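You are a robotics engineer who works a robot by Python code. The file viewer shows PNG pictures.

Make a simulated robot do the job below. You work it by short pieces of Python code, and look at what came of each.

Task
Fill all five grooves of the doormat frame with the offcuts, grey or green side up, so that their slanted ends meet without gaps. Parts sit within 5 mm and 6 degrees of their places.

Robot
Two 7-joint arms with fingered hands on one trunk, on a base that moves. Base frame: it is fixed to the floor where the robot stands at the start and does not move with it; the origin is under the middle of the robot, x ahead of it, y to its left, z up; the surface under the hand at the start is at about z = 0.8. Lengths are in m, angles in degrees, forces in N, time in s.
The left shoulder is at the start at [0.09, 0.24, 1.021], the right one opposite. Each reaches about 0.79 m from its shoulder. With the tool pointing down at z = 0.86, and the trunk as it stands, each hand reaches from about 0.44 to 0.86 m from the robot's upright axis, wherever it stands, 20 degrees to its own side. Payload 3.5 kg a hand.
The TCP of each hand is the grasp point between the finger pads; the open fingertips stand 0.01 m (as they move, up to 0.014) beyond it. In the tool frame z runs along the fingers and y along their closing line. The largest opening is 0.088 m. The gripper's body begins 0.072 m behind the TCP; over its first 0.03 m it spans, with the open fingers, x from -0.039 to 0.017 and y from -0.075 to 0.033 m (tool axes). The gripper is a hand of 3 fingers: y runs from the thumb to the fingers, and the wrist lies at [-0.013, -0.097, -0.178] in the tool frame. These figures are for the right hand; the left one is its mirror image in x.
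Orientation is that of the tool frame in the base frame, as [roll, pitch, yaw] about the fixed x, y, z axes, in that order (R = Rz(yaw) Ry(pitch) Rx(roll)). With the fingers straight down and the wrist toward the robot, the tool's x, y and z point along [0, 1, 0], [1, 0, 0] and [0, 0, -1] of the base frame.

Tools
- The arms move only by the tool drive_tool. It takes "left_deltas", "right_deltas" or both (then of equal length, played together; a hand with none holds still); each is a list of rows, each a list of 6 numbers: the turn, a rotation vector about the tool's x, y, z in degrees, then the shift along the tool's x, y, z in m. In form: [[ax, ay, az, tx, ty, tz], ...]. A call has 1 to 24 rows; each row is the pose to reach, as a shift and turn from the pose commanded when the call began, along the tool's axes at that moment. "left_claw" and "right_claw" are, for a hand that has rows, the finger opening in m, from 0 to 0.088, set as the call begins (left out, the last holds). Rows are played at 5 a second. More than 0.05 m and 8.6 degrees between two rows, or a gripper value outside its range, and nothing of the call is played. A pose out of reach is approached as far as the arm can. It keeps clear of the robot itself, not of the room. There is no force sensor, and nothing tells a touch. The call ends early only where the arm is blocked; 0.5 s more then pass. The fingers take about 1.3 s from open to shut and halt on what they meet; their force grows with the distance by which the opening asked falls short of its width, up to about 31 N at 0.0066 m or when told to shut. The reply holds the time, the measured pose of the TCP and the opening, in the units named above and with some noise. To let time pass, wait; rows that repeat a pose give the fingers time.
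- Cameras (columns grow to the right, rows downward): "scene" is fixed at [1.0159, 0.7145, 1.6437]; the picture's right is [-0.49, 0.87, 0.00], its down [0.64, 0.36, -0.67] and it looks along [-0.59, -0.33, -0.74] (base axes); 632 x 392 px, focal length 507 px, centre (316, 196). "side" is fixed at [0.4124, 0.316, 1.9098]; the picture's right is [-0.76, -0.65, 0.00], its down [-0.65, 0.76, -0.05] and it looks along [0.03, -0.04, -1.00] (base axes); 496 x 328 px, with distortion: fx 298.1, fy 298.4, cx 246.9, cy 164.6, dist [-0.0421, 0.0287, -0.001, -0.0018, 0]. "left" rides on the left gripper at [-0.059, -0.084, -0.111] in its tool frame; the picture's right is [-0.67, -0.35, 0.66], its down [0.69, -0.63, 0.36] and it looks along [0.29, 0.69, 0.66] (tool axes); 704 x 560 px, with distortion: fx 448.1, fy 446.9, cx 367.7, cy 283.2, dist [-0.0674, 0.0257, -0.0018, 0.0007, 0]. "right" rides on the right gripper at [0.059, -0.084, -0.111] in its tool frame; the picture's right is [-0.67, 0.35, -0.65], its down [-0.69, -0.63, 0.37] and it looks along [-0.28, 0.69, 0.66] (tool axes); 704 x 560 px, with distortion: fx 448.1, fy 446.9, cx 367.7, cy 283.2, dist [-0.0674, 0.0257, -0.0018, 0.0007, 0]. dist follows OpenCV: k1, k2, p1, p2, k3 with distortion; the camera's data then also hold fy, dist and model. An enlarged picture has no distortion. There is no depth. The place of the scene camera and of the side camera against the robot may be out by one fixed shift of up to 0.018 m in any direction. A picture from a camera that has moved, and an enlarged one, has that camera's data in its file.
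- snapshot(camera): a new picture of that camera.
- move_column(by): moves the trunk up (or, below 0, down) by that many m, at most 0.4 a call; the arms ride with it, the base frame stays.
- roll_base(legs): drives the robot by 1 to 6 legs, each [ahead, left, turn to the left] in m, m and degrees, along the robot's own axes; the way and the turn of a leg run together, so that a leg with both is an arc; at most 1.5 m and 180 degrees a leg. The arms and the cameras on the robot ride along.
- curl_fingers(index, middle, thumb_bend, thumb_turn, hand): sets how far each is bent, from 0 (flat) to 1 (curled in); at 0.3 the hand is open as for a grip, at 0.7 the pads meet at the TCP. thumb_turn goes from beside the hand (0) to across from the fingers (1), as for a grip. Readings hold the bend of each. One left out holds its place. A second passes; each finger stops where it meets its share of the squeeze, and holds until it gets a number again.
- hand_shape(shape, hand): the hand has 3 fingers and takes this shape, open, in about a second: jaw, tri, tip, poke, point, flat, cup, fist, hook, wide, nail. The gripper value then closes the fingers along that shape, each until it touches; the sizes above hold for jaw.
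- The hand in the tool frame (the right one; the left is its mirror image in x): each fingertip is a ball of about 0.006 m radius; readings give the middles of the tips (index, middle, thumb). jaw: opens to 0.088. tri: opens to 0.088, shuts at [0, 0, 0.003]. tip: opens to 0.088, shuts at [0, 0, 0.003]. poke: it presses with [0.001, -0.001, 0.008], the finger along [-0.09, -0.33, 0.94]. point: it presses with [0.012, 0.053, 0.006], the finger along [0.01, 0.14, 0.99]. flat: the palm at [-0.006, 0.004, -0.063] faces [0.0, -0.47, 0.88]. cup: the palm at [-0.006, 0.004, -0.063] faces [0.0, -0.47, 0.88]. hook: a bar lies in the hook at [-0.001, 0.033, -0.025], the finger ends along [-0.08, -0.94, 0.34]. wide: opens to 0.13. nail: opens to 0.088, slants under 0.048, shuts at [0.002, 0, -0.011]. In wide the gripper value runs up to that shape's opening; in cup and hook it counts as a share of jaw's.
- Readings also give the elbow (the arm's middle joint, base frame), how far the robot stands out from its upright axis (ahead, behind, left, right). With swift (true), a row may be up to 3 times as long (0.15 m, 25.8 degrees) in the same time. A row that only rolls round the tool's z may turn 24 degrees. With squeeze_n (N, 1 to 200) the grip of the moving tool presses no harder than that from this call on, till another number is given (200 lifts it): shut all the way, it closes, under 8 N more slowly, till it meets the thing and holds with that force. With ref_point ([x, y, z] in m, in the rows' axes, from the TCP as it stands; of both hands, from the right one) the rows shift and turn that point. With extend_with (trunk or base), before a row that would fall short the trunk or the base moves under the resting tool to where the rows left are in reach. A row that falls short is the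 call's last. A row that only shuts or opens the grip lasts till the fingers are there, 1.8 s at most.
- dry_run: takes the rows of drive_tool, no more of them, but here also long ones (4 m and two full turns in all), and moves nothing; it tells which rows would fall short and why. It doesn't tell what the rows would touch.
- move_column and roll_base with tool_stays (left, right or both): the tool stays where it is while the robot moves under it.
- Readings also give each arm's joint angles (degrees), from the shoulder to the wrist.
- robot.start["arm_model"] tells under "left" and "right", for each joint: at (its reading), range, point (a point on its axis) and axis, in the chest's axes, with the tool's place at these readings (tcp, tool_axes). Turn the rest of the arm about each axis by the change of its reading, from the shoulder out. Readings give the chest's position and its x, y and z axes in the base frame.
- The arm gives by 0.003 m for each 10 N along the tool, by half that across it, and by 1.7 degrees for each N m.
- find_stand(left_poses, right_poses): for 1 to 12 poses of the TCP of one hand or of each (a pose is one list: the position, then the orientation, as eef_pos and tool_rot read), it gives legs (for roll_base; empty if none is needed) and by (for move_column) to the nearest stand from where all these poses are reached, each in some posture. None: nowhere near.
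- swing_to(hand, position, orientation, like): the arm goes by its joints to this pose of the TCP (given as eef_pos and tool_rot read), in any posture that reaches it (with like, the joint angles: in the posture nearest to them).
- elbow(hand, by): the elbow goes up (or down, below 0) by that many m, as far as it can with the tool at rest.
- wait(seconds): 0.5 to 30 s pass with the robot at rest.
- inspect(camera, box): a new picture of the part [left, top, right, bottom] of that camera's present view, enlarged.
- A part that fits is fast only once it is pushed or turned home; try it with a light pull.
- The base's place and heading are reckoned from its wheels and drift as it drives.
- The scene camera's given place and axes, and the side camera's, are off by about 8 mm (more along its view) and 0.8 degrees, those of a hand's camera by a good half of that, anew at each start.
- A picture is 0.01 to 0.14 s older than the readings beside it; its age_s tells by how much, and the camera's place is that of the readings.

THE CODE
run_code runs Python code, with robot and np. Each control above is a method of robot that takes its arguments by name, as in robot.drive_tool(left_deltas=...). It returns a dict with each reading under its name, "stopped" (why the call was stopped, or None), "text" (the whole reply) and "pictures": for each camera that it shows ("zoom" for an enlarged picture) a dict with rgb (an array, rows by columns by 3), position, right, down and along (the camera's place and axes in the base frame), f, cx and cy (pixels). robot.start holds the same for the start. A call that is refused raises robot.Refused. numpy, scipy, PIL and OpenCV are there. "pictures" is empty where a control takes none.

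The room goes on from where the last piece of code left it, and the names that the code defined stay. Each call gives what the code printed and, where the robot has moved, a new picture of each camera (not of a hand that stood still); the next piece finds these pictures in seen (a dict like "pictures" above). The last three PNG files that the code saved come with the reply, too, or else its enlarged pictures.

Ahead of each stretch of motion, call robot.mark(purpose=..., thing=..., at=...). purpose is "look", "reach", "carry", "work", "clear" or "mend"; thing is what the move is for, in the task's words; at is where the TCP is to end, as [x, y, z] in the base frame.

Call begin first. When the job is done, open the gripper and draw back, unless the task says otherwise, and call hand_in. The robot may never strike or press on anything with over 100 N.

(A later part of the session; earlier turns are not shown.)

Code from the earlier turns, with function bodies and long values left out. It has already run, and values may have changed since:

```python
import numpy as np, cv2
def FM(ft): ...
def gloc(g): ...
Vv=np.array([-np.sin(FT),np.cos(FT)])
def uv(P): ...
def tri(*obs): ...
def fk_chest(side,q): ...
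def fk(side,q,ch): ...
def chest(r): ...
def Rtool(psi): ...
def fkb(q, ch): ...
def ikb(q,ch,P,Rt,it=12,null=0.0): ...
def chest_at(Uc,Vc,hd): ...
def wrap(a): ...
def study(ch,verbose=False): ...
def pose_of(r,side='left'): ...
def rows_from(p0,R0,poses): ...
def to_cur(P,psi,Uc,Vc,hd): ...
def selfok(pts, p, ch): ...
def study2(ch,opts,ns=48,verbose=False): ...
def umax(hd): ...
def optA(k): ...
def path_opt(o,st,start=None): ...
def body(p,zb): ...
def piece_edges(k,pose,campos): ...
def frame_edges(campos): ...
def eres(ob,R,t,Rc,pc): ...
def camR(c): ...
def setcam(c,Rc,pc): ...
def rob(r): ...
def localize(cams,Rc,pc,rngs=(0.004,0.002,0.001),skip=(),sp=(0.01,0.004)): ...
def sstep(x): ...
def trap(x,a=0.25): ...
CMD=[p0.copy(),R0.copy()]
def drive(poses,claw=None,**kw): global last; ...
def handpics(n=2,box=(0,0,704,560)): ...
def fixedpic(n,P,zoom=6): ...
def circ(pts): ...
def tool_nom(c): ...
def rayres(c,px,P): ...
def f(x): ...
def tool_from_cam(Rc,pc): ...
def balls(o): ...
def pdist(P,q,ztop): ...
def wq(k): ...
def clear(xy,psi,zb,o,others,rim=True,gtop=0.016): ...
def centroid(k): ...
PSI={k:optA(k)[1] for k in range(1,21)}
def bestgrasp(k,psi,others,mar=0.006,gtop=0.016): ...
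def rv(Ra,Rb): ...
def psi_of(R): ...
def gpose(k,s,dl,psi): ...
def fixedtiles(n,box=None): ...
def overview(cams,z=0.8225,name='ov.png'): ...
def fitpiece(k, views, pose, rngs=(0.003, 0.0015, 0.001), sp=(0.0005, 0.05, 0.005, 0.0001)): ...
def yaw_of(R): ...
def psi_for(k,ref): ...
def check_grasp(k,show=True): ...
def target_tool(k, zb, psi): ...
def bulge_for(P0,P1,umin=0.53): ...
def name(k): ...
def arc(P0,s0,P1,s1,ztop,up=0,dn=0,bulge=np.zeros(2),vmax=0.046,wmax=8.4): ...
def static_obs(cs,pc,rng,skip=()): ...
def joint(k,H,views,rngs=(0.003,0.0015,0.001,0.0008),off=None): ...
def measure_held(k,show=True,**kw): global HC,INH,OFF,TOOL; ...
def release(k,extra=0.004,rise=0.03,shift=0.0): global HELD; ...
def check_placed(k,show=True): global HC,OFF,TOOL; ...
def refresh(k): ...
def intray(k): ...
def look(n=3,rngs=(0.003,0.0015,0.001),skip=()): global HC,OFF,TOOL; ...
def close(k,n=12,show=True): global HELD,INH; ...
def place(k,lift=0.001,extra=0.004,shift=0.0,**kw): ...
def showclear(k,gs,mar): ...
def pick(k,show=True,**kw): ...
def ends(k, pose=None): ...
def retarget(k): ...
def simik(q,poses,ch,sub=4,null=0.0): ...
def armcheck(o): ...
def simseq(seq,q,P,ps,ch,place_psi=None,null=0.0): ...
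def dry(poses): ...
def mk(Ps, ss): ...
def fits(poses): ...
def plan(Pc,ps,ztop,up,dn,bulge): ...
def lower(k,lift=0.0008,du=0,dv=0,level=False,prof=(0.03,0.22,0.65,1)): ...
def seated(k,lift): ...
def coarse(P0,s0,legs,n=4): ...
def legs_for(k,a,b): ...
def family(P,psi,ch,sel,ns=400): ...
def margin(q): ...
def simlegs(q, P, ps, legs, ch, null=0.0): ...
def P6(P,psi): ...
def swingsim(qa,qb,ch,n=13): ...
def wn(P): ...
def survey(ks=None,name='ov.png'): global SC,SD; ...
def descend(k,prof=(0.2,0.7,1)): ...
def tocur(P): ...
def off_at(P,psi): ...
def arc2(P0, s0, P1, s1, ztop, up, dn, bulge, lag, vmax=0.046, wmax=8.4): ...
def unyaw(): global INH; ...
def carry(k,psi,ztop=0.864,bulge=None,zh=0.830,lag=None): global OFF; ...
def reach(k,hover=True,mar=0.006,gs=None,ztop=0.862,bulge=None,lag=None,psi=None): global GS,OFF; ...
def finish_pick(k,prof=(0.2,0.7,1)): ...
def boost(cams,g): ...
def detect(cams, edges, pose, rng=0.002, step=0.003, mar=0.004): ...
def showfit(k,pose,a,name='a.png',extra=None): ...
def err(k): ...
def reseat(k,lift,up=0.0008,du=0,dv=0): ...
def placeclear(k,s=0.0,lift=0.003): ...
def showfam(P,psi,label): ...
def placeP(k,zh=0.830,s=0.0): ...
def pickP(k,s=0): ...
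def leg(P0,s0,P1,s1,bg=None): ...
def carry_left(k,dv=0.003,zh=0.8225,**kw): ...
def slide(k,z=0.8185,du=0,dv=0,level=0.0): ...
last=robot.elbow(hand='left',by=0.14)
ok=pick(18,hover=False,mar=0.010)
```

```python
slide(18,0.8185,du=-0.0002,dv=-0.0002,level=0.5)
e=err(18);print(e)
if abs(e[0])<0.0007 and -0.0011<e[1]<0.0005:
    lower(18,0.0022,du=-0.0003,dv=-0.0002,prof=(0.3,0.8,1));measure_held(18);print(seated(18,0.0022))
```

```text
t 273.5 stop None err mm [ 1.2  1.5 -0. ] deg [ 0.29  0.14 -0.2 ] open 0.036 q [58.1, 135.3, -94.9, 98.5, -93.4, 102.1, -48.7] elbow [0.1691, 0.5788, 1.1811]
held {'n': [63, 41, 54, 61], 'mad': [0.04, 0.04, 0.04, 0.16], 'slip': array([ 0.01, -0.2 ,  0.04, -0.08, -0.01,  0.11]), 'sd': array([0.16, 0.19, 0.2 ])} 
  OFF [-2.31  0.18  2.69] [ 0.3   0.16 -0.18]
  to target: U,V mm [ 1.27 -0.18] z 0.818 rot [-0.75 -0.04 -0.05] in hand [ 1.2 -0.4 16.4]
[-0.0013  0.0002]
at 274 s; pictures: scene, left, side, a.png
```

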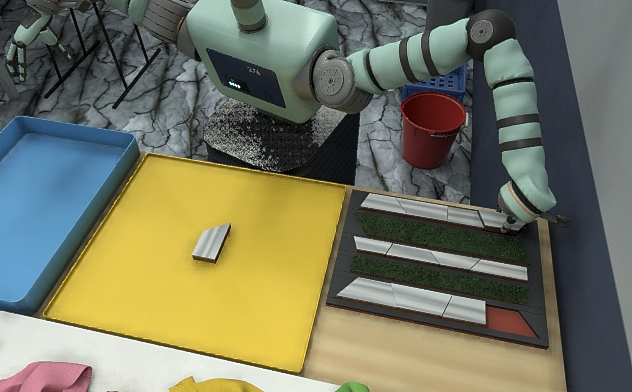

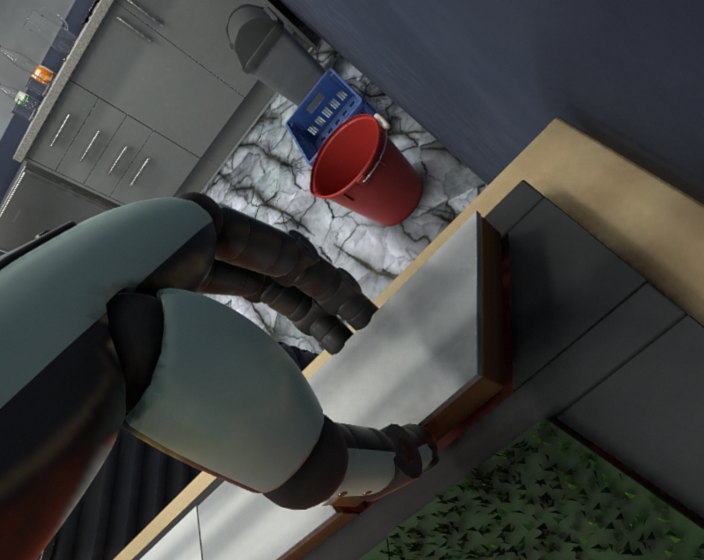

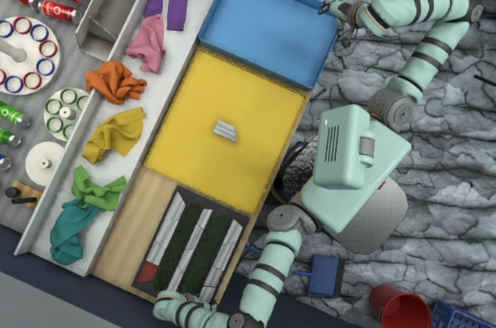

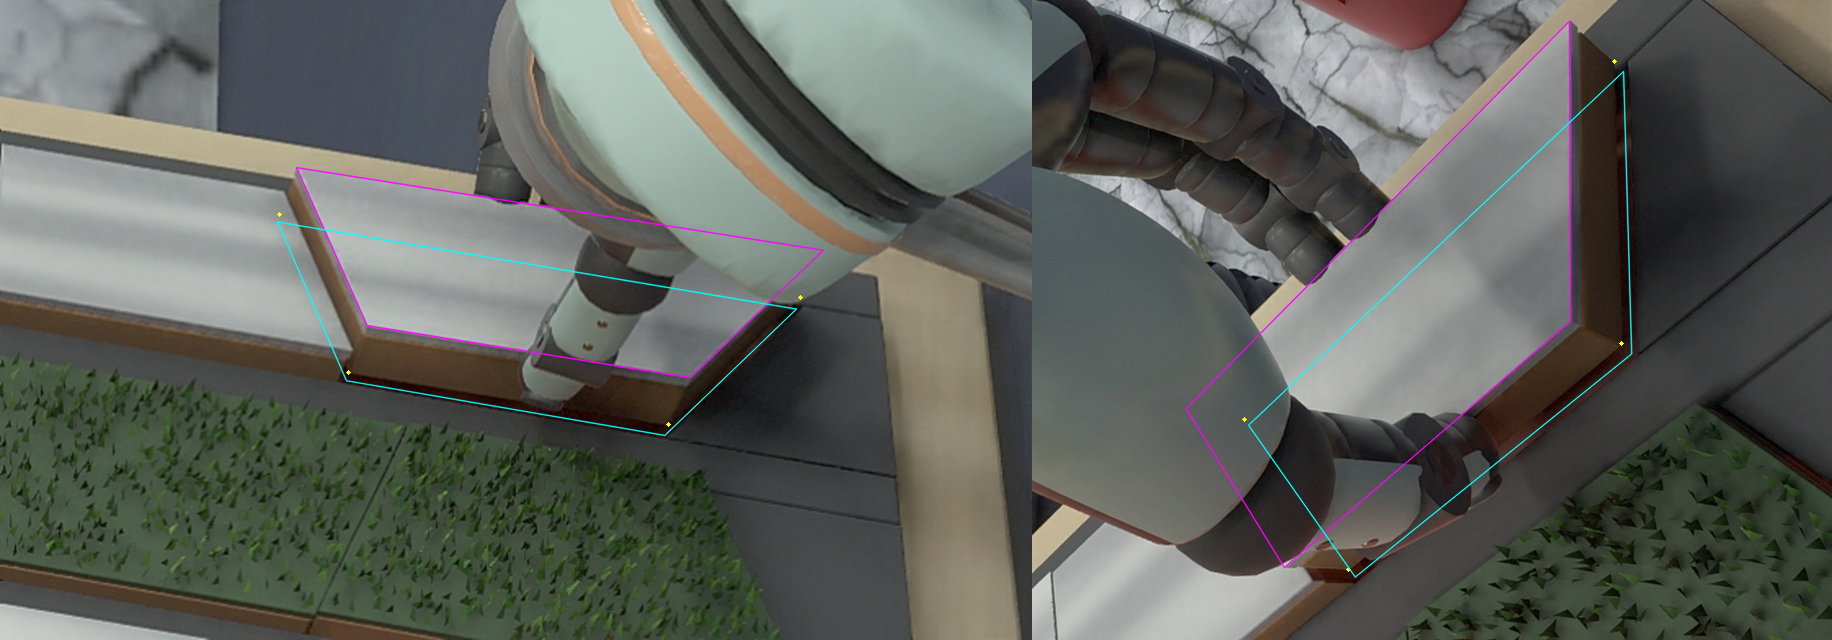

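```python
lower(18,0.0022,du=-0.0004,dv=-0.0001,prof=(0.0,0.15,0.65,1));measure_held(18);print(seated(18,0.0022))
```

```text
t 274.7 stop None err mm [ 2.1  1.3 -0.7] deg [ 0.29  0.14 -0.25] open 0.036 q [58.2, 134.5, -95.2, 98.5, -93.1, 101.4, -47.8] elbow [0.1686, 0.5829, 1.1801]
held {'n': [63, 64, 68, 60], 'mad': [0.1, 0.02, 0.03, 0.18], 'slip': array([-0.12,  0.34,  0.01,  0.09,  0.02, -0.09]), 'sd': array([0.15, 0.15, 0.19])} 
  OFF [-1.23 -0.58  2.85] [ 0.47  0.21 -0.23]
  to target: U,V mm [-0.4   1.19] z 0.8129 rot [-0.56 -0.1   0.06] in hand [ 1.3 -0.4 16.3]
True
at 275 s; pictures: scene, left, side, a.png
```

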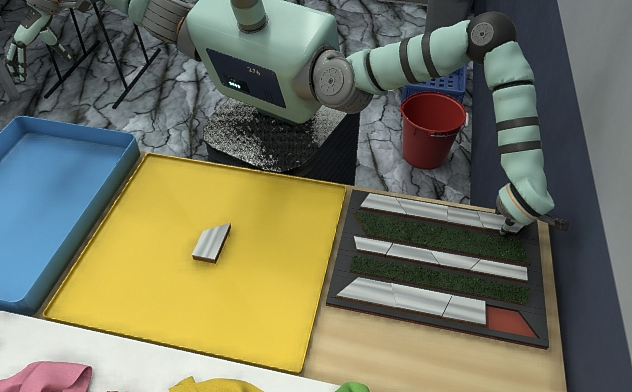

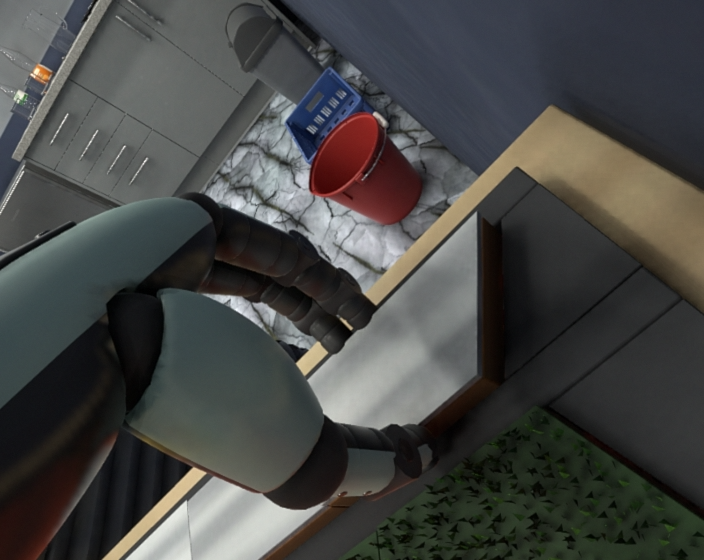

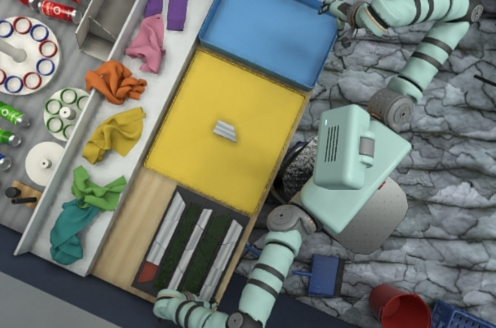

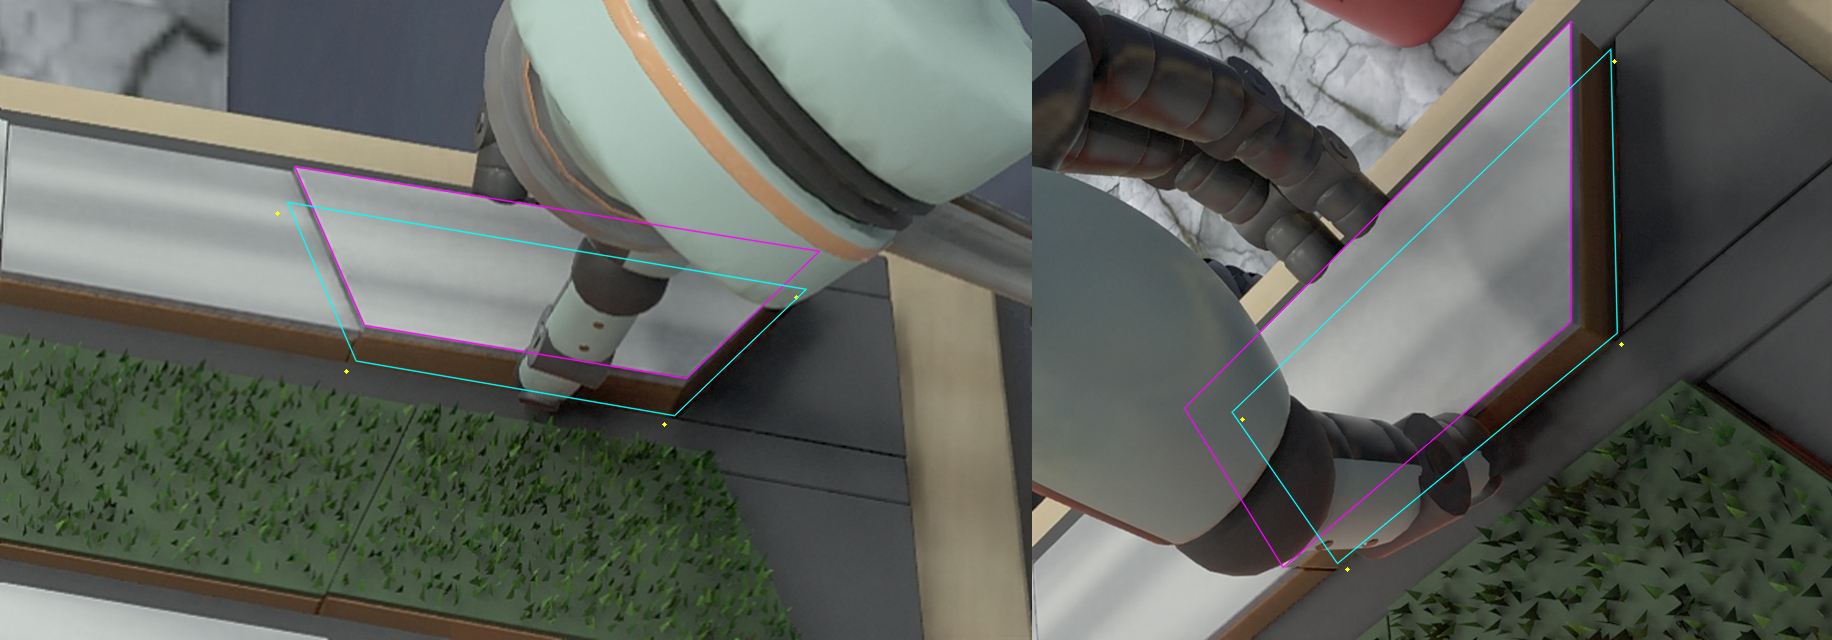

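```python
release(18,0.003,shift=0.001);check_placed(18)
refresh(13);retarget(13);ch=chest(last)
for s in (0,-0.006):
    poses,kw=plan(pickP(13,s),PSI[13],0.862,0,3,None);print(s,len(poses),dry(poses))
    o=simik(last['left_joint angles'],poses,ch)
    L=leg(pickP(13,s),-73,placeP(13,0.8225,s)+0.003*np.r_[Vv[:2],0],-163);o2=simik(o[-1][0],L,ch);print('   ',np.round(uv(L[-1][0]),3),armcheck(o2),min(x[0][3] for x in o2),max(x[0][5] for x in o2))
    rows=[poses[i] for i in np.round(np.linspace(0,len(poses)-1,8)[1:]).astype(int)]+L[-17:]
    print('   ',robot.dry_run(left_deltas=rows_from(*CMD,rows))['text'].split('\n')[0])
```

```text
t 276.6 stop None err mm [1.8 1.2 0.7] deg [ 0.29  0.14 -0.25] open 0.0457 q [57.8, 137.9, -91.9, 98.6, -95.3, 107.1, -52.0] elbow [0.1573, 0.5733, 1.1917]
placed 18 [111, 82] [0.02, 0.15] off U,V mm [ 0.03 -1.2 ] z-floor -0.17 rot [-0.03  0.19  0.09] sd [0.19 0.16 0.13 0.08 0.1  0.09]
   flat fit [ 0.13 -1.24] 0.08
tray 13 [117, 121] [0.01, 0.09] [-0.  0.  0.] ok
gap 1.53 mm, target moved -0.31
0 20 (True, "every row is in reach {'err': np.float64(0.0), 'elbow_over_table': 1.053, 'maxV': 0.609, 'q': [91, 76, -76, 120, -95, 50, 154], 'elz': 1.053}")
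    [0.662 0.633] {'err': np.float64(0.0), 'elbow_over_table': 1.046, 'maxV': 0.62, 'q': [82, 88, -100, 27, -129, 147, -90], 'elz': 1.046} 27.255961937412174 154.393680930706
    every row is in reach
-0.006 20 (True, "every row is in reach {'err': np.float64(0.0), 'elbow_over_table': 1.052, 'maxV': 0.609, 'q': [91, 76, -76, 118, -94, 50, 153], 'elz': 1.052}")
    [0.662 0.627] {'err': np.float64(0.0), 'elbow_over_table': 1.052, 'maxV': 0.614, 'q': [83, 89, -99, 32, -128, 146, -86], 'elz': 1.052} 31.89068189898184 153.98920842933728
    every row is in reach
at 277 s; pictures: scene, left, side, p.png
```

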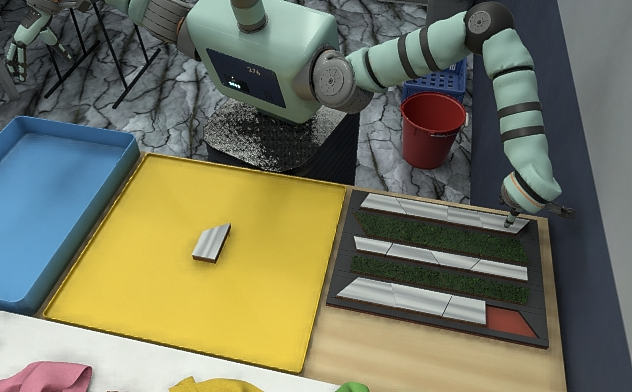

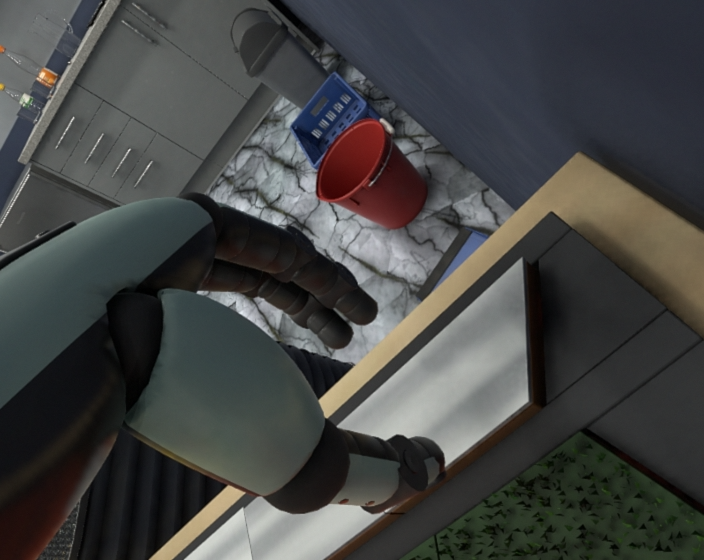

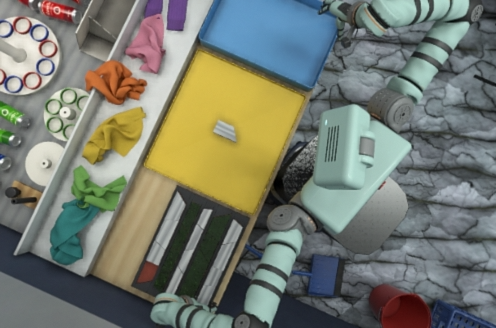

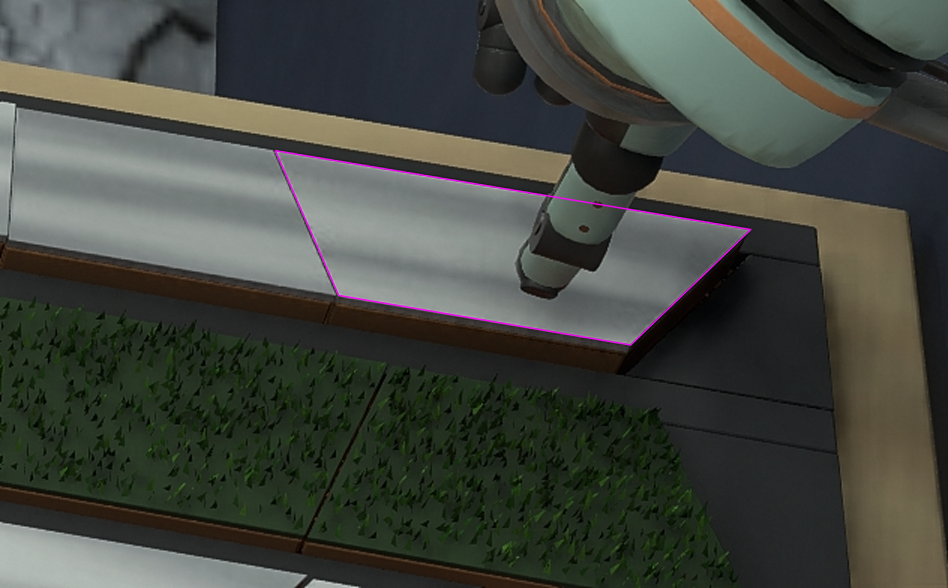

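```python
ok=pick(13,hover=False,mar=0.010,gs=(-0.005,0.0));print(ok)
survey([18,4,8,14,3,15]);retarget(13)
```

```text
tray 13 [116, 121] [0.01, 0.09] [-0. -0.  0.] ok
20 {} every row is in reach {'err': np.float64(0.0), 'elbow_over_table': 1.052, 'maxV': 0.609, 'q': [91, 76, -76, 119, -94, 50, 153], 'elz': 1.052}
t 280.9 stop None err mm [0.4 0.4 1.3] deg [ 0.15 -0.16 -0.19] open 0.0583 q [89.7, 76.2, -74.1, 119.6, -95.9, 51.4, 153.6] elbow [0.4186, 0.558, 1.0492]
loc {'n': 54, 'mad': 0.016, 'd': array([ 0.01, -0.03, -0.06,  0.75, -1.02,  0.26]), 'sd': array([0.52, 0.4 , 0.79])} OFF [-5.76  1.83  3.51] [ 0.05 -0.11 -0.22]
piece 13 {'n': [71, 54, 84], 'mad': [0.02, 0.09, 0.02], 'd': array([-0.  ,  0.  ,  0.01,  0.04,  0.  , -0.03]), 'sd': array([0.03, 0.03, 0.07, 0.06, 0.05, 0.07])}
  piece in tool mm [-5.4 -1.7 16. ] yaw off 0.23
t 282.9 stop None err mm [0.2 0.5 1. ] deg [ 0.18 -0.26 -0.29] open 0.0422 q [89.7, 76.2, -74.2, 119.7, -96.0, 51.3, 153.6] elbow [0.4191, 0.5606, 1.0486]
[[-0.0036, 0.0265, 0.0027], [0.009, 0.0265, 0.0033], [-0.0001, -0.0297, 0.0018]]
held {'n': [0, 77, 64, 52], 'mad': [9, 0.02, 0.03, 0.09], 'slip': array([-0.02, -0.06, -0.83,  0.06, -0.79, -0.14]), 'sd': array([0.19, 0.13, 0.25])} 
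  OFF [-5.98  1.67  2.9 ] [ 0.09 -0.11 -0.15]
  to target: U,V mm [ 42.92 585.67] z 0.8084 rot [ -0.04  -0.05 -90.68] in hand [-5.4 -1.4 15.8]
True
4 18 [126, 123] [0.05, 0.25] off U,V [ 0.21 -1.13] yaw 0.15 | free fit z 0.1 tilt [0.22 0.22]
4 4 [96, 74] [0.07, 0.2] off U,V [ 0.39 -0.66] yaw -0.1 | free fit z 0.2 tilt [-0.19  0.18]
4 8 [109, 67] [0.06, 0.16] off U,V [-0.83  0.14] yaw -0.11 | free fit z 0.0 tilt [-0.22  0.12]
4 14 [53] [0.01] off U,V [-0.79  0.21] yaw 0.04 | free fit z 0.0 tilt [0.08 0.05]
3 3 [63, 26] [0.13, 0.27] off U,V [ 0.71 -0.58] yaw 0.41 | free fit z -0.6 tilt [-0.45  0.45]
0 15 [107, 107] [0.05, 0.17] off U,V [ 0.06 -0.62] yaw 0.71 | free fit z 0.3 tilt [-0.15  0.11]
gap 1.52 mm, target moved -0.31
at 283 s; pictures: scene, left, side, a.png, ov.png
```

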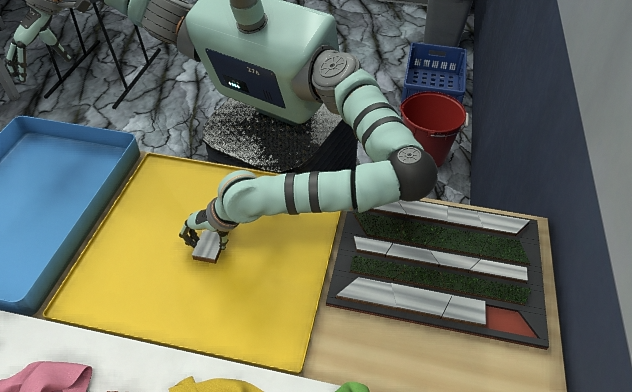

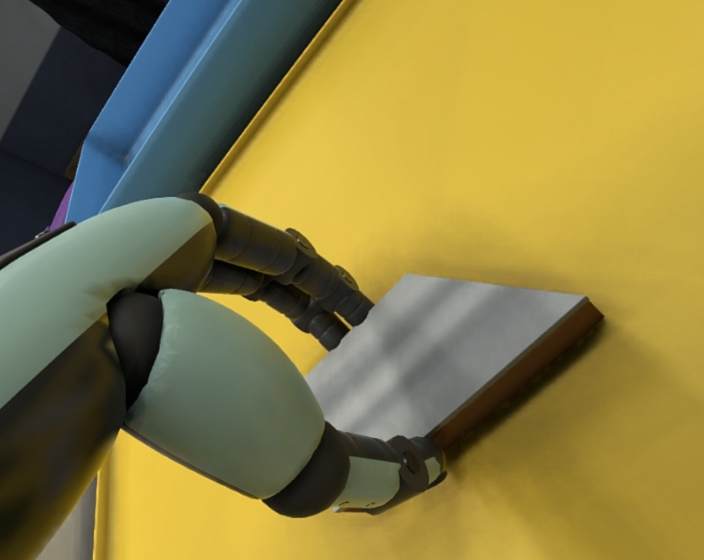

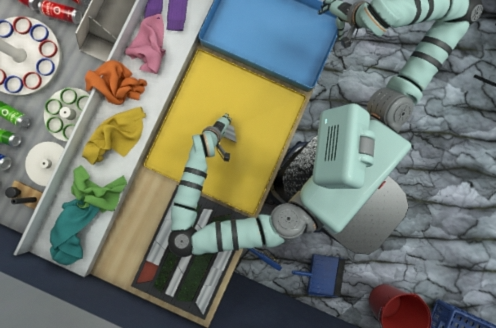

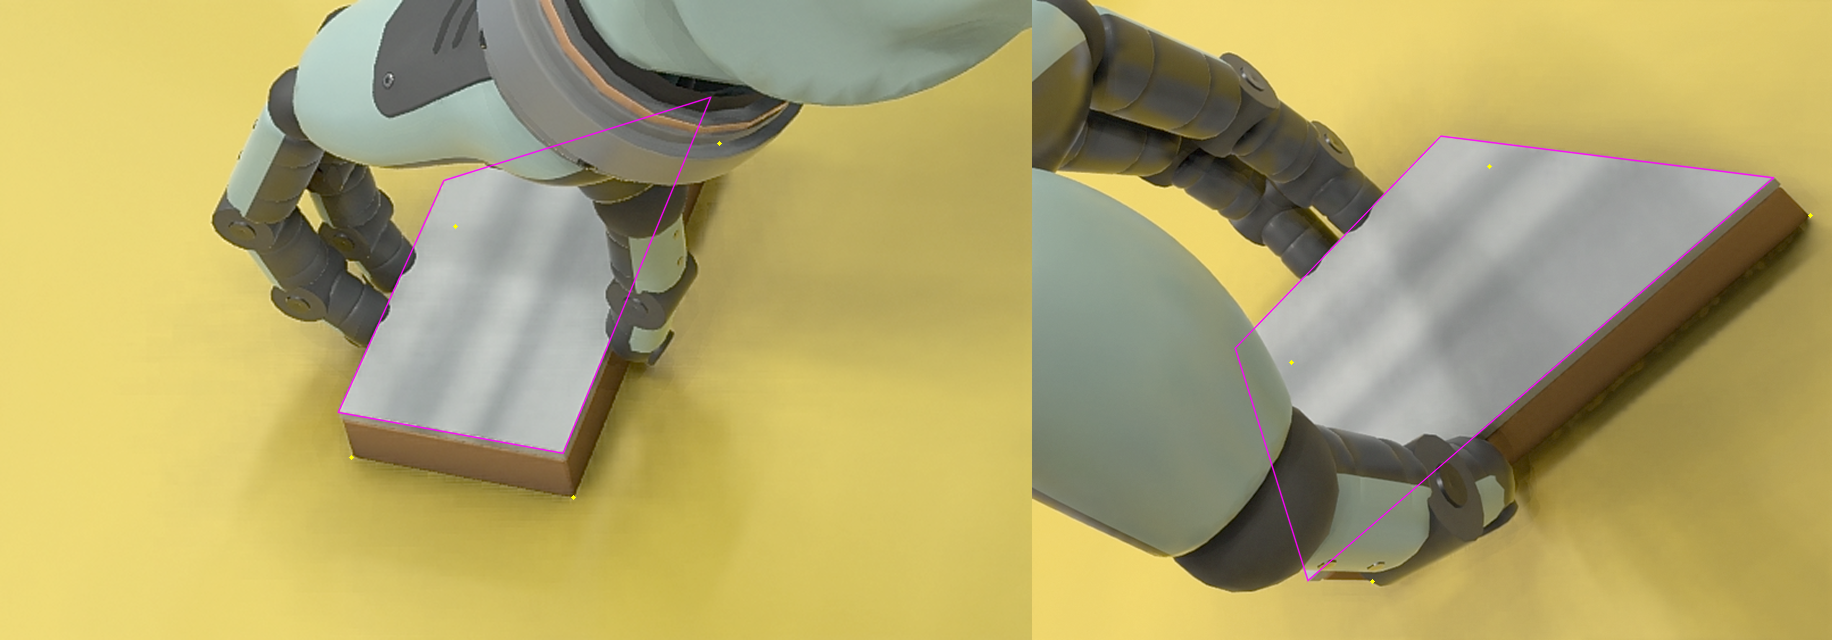

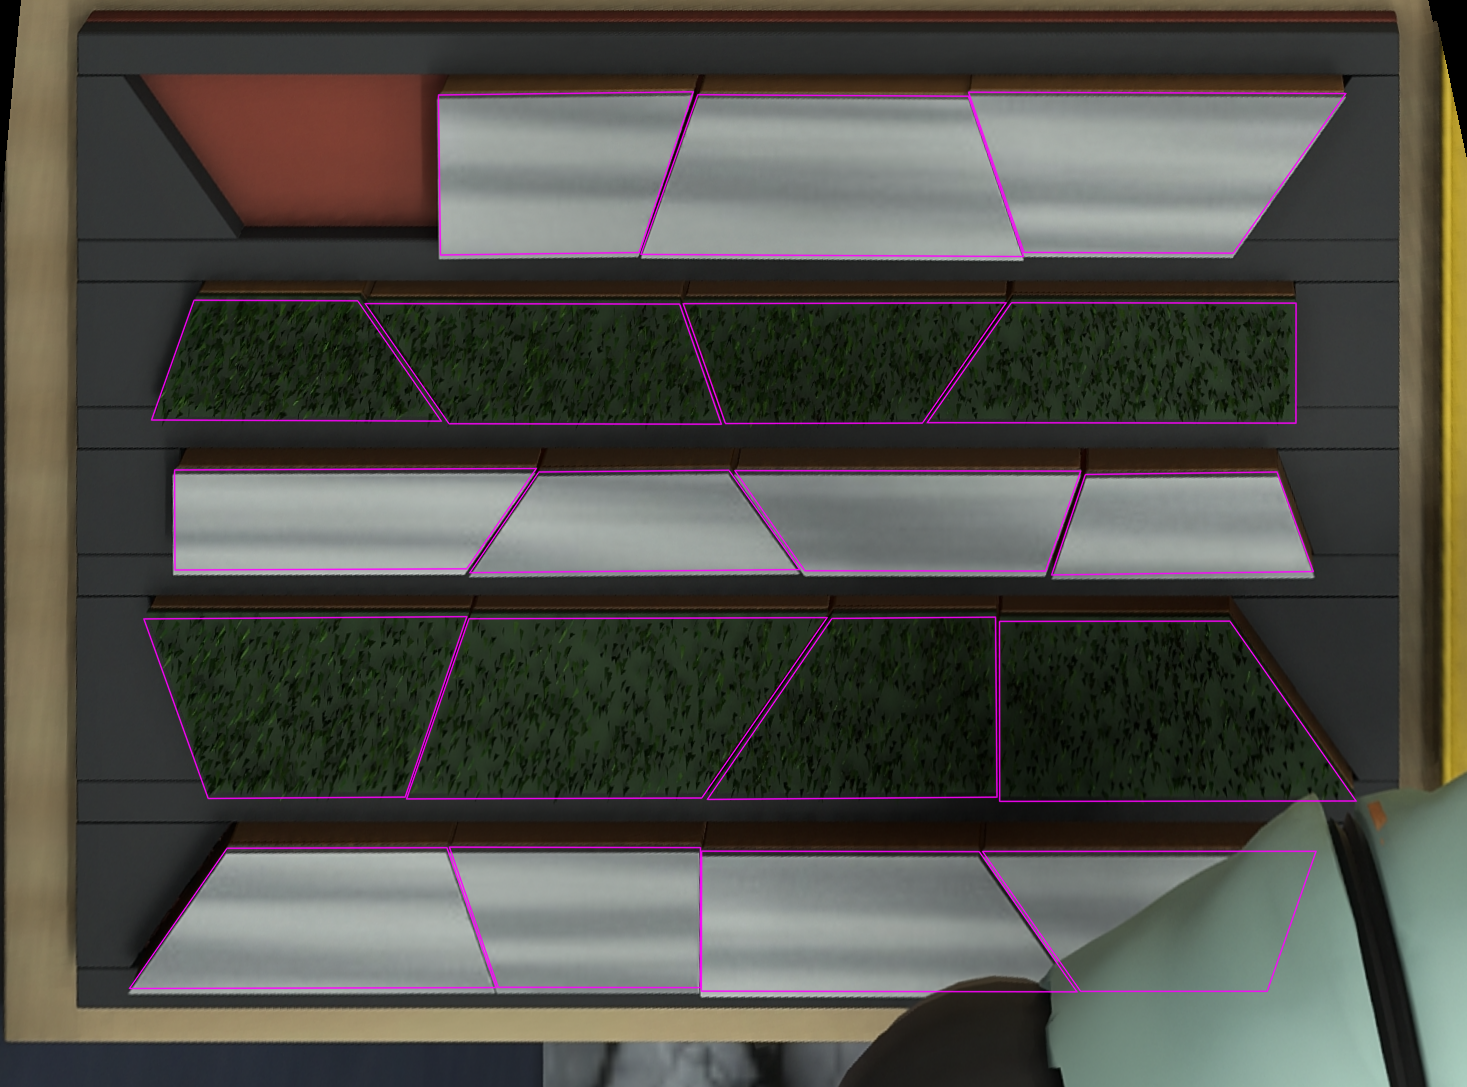

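```python
print(carry_left(13,dv=0.0025))
```

```text
19 {} every row is in reach {'err': np.float64(0.0), 'elbow_over_table': 1.052, 'maxV': 0.614, 'q': [82, 90, -97, 33, -129, 146, -86], 'elz': 1.052}
t 287.7 stop None err mm [2.7 1.8 0.6] deg [ 0.12 -0.07 -0.2 ] open 0.0409 q [80.8, 91.9, -92.7, 35.9, -132.7, 147.6, -85.4] elbow [0.3457, 0.6042, 1.0537]
held {'n': [324, 47, 43, 20], 'mad': [0.08, 0.02, 0.06, 0.26], 'slip': array([ 0.17,  1.72,  0.27,  0.8 , -1.61,  0.54]), 'sd': array([0.22, 0.21, 0.3 ])} 
  OFF [-3.3  -2.28  3.14] [ 0.31  0.05 -0.16]
  to target: U,V mm [-1.08 -0.63] z 0.8218 rot [1.12 0.53 0.44] in hand [-4.6 -2.1 16.4]
True
at 288 s; pictures: scene, left, side, a.png
```

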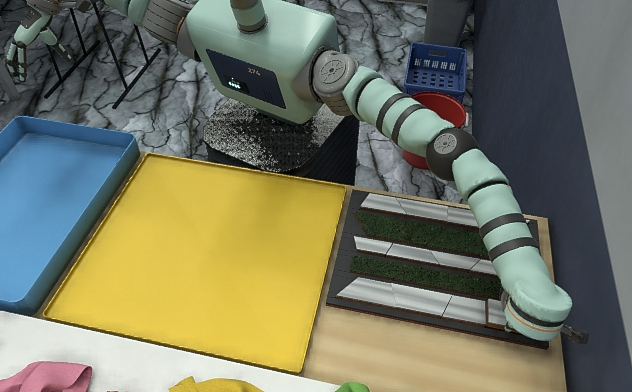

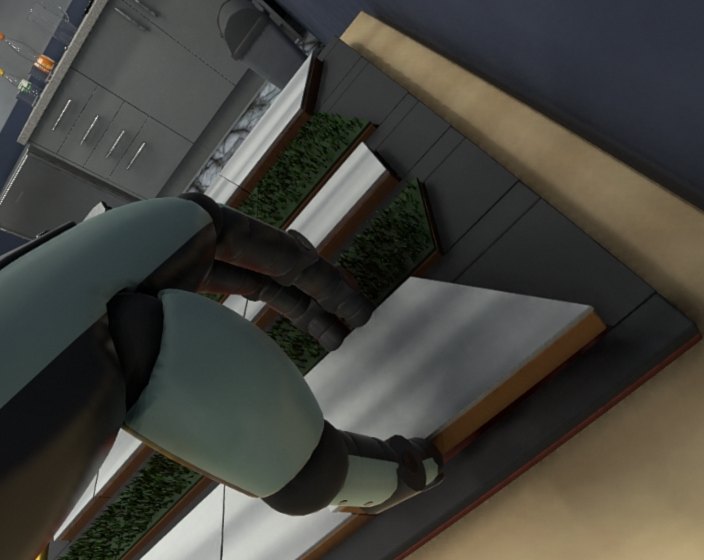

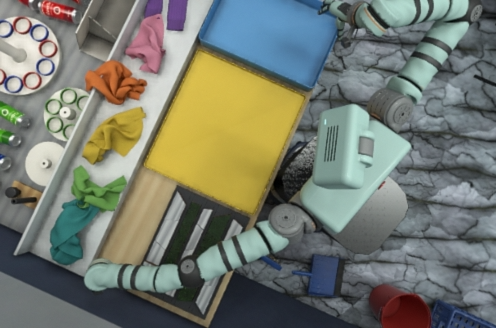

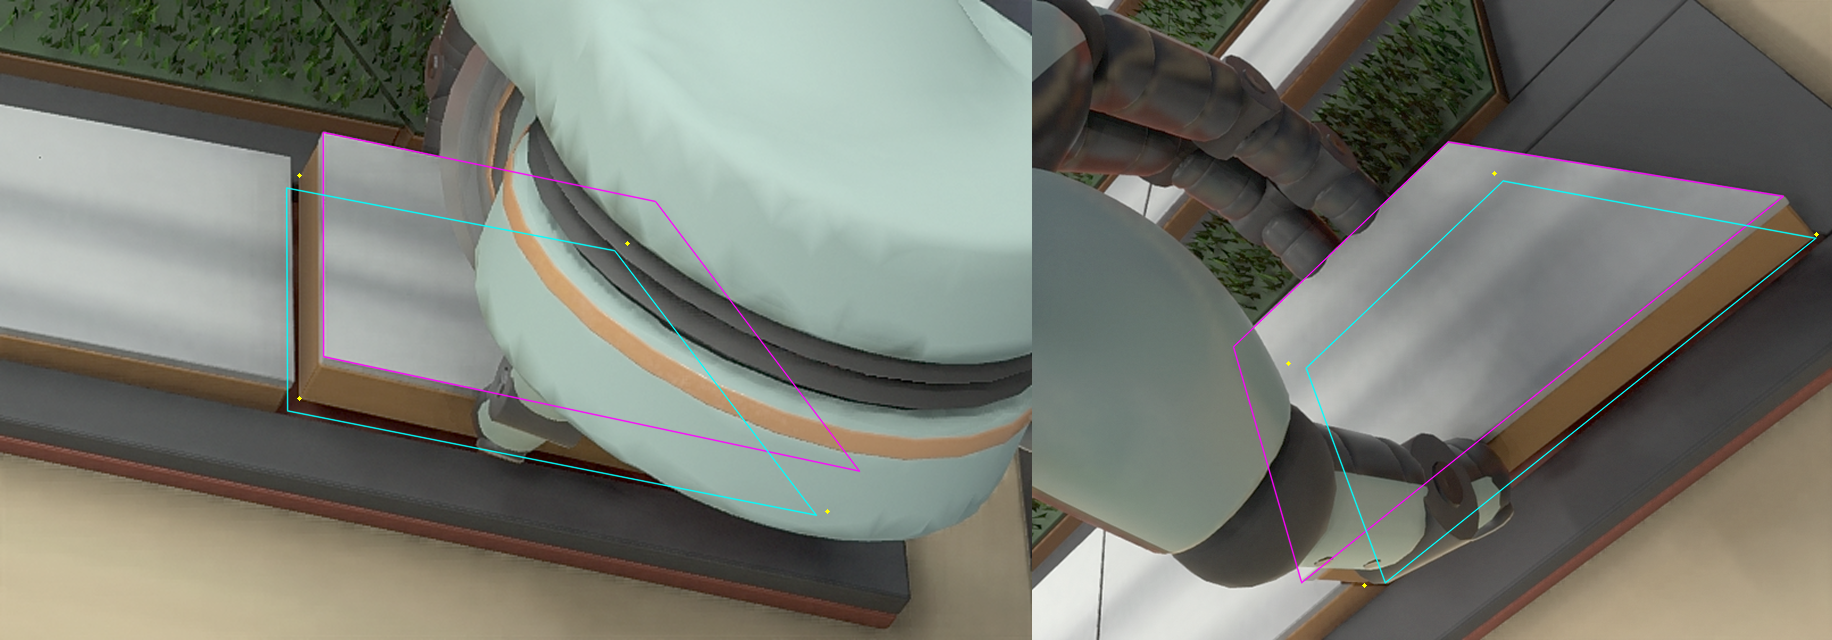

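```python
slide(13,0.8187,du=0.0003,dv=-0.0002,level=0.5)
e=err(13);print(e)
```

```text
t 288.5 stop None err mm [ 2.6 -0.3  0.3] deg [ 0.01 -0.09 -0.13] open 0.041 q [80.1, 91.9, -92.0, 36.5, -132.1, 147.1, -83.6] elbow [0.344, 0.6068, 1.0546]
held {'n': [307, 47, 43, 24], 'mad': [0.09, 0.02, 0.04, 0.19], 'slip': array([ 0.34,  0.38, -0.8 , -0.2 ,  0.25,  0.02]), 'sd': array([0.22, 0.19, 0.29])} 
  OFF [-2.81 -2.44  3.13] [ 0.11  0.05 -0.04]
  to target: U,V mm [-0.45  0.35] z 0.8187 rot [ 1.01  0.72 -0.93] in hand [-4.8 -1.9 16.4]
[ 0.0004 -0.0003]
at 288 s; pictures: scene, left, side, a.png
```

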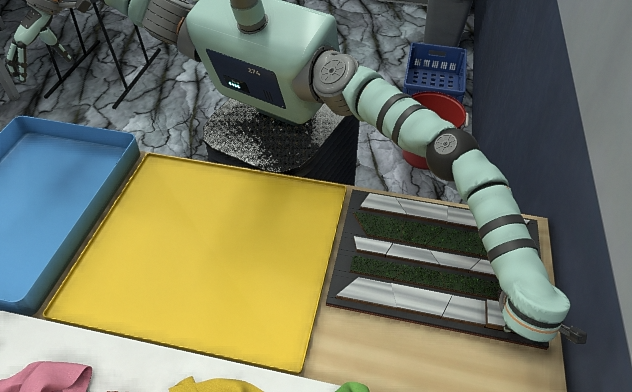

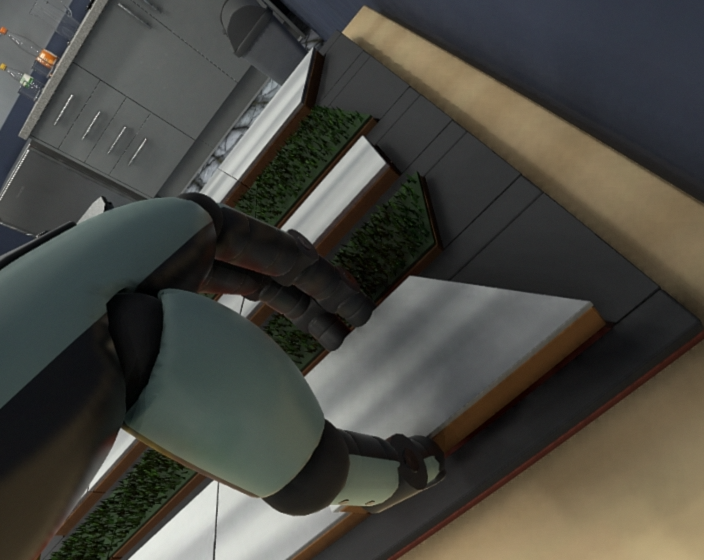

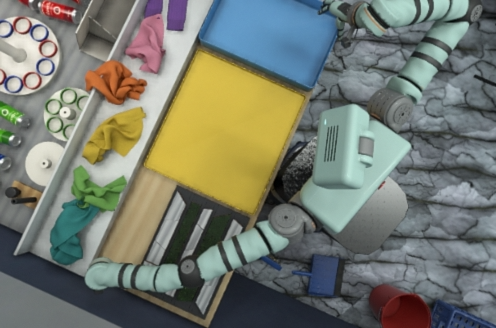

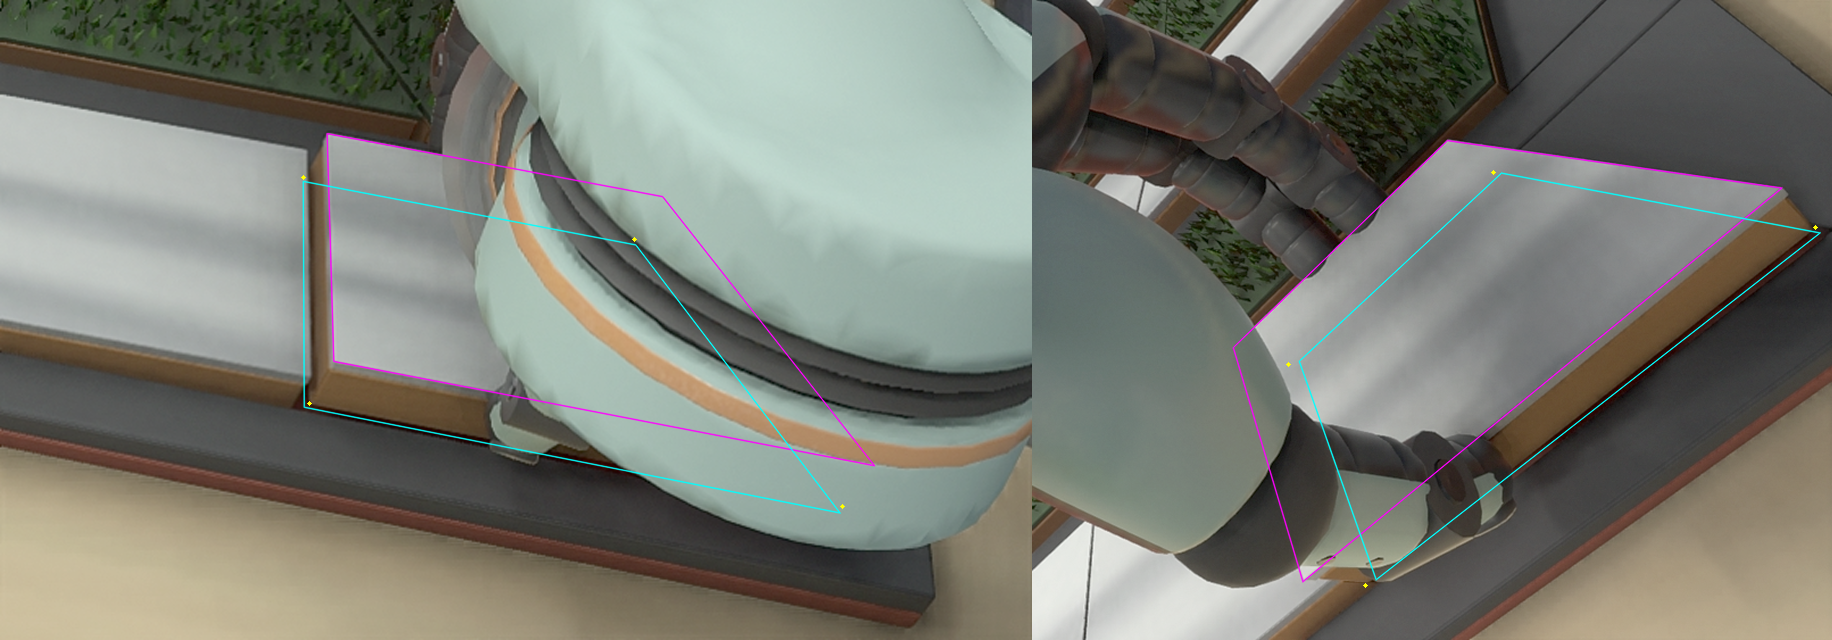

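```python
lower(13,0.0033,du=0.0001,dv=-0.0004,prof=(0.0,0.15,0.65,1));measure_held(13);print(seated(13,0.0033))
```

```text
t 289.4 stop None err mm [ 2.  -0.4  0.8] deg [-0.02  0.01 -0.21] open 0.041 q [79.1, 92.3, -91.2, 37.8, -131.4, 145.6, -82.6] elbow [0.3437, 0.6045, 1.0531]
held {'n': [292, 49, 41, 28], 'mad': [0.08, 0.03, 0.04, 0.14], 'slip': array([-0.13,  0.15, -0.15,  0.01,  0.11,  0.17]), 'sd': array([0.22, 0.18, 0.29])} 
  OFF [-3.33 -2.29  3.97] [ 0.08  0.18 -0.11]
  to target: U,V mm [0.5  0.12] z 0.8145 rot [ 1.23  0.5  -0.08] in hand [-4.7 -1.8 16.5]
True
at 289 s; pictures: scene, left, side, a.png
```

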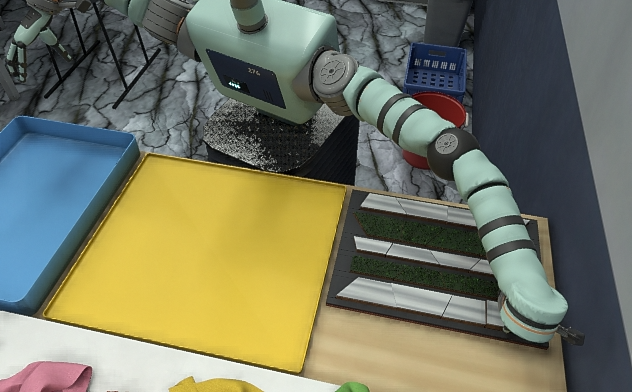

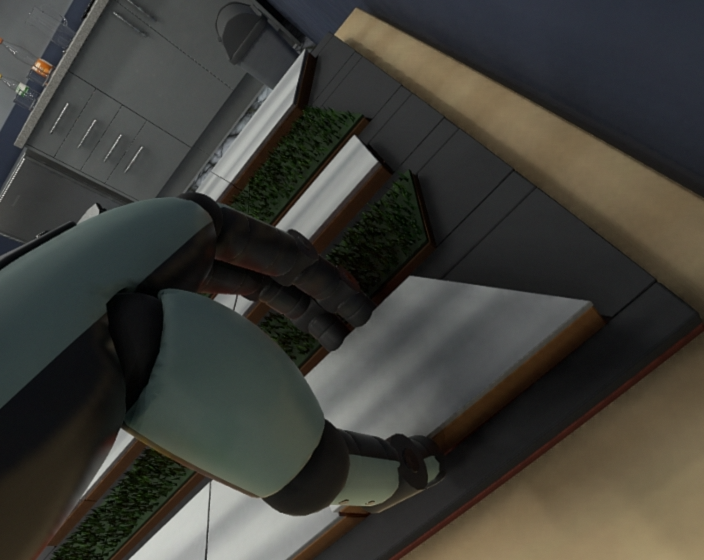

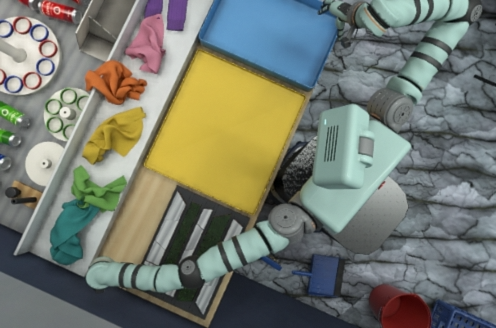

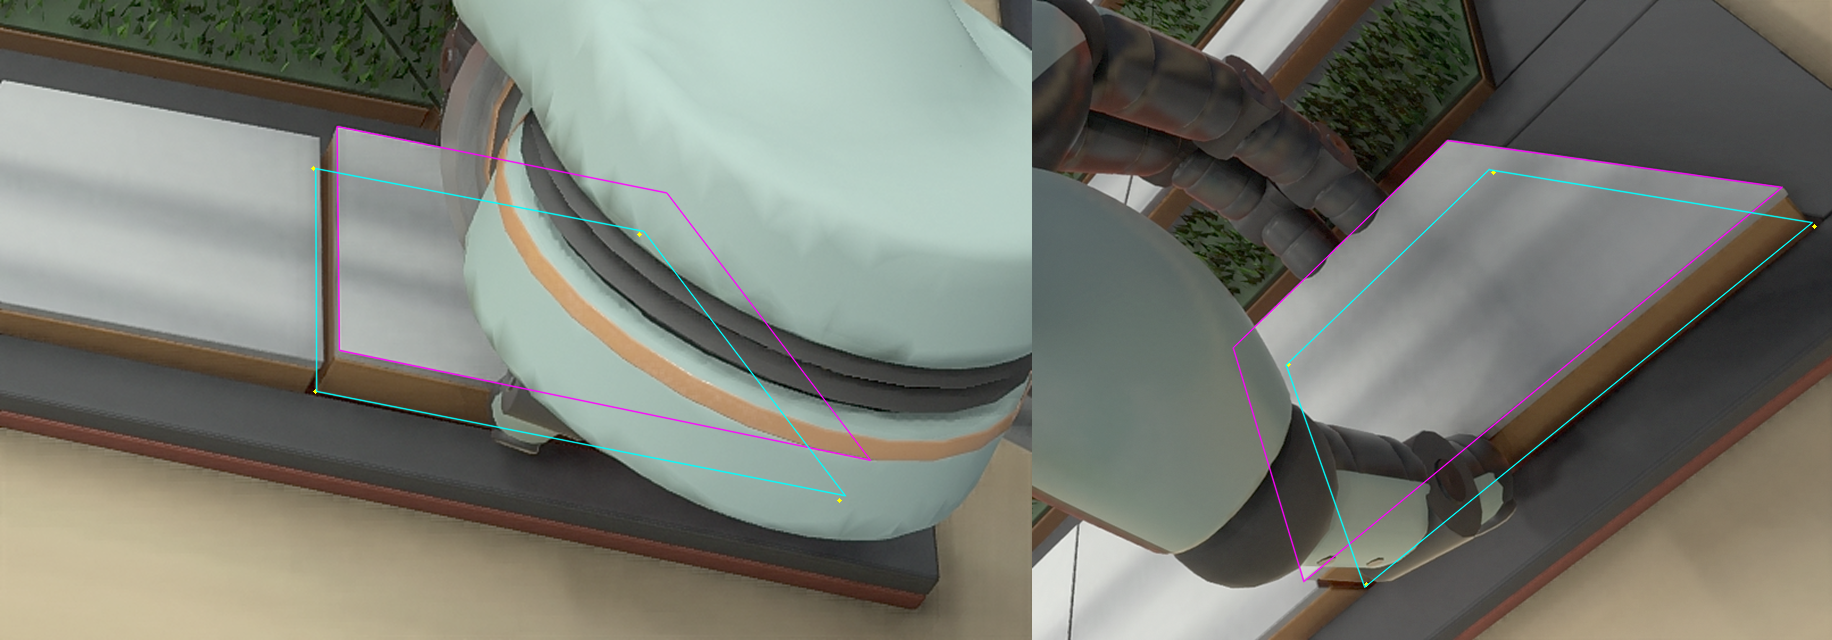

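```python
lower(13,0.0024,du=0.0,dv=-0.0005,prof=(1,));measure_held(13);print(seated(13,0.0024))
```

```text
t 290.0 stop None err mm [ 2.7 -0.2  1.1] deg [ 0.01 -0.09 -0.13] open 0.041 q [78.9, 91.7, -91.2, 36.9, -131.2, 145.5, -82.9] elbow [0.3427, 0.6025, 1.0541]
held {'n': [287, 49, 42, 24], 'mad': [0.08, 0.03, 0.03, 0.18], 'slip': array([ 0.61,  0.05,  0.19, -0.01, -0.13, -0.22]), 'sd': array([0.24, 0.19, 0.31])} 
  OFF [-3.19 -1.38  4.06] [-0.    0.11  0.01]
  to target: U,V mm [-0.53 -0.32] z 0.8132 rot [1.19 1.16 0.07] in hand [-4.7 -1.9 16.3]
True
at 290 s; pictures: scene, side, a.png
```

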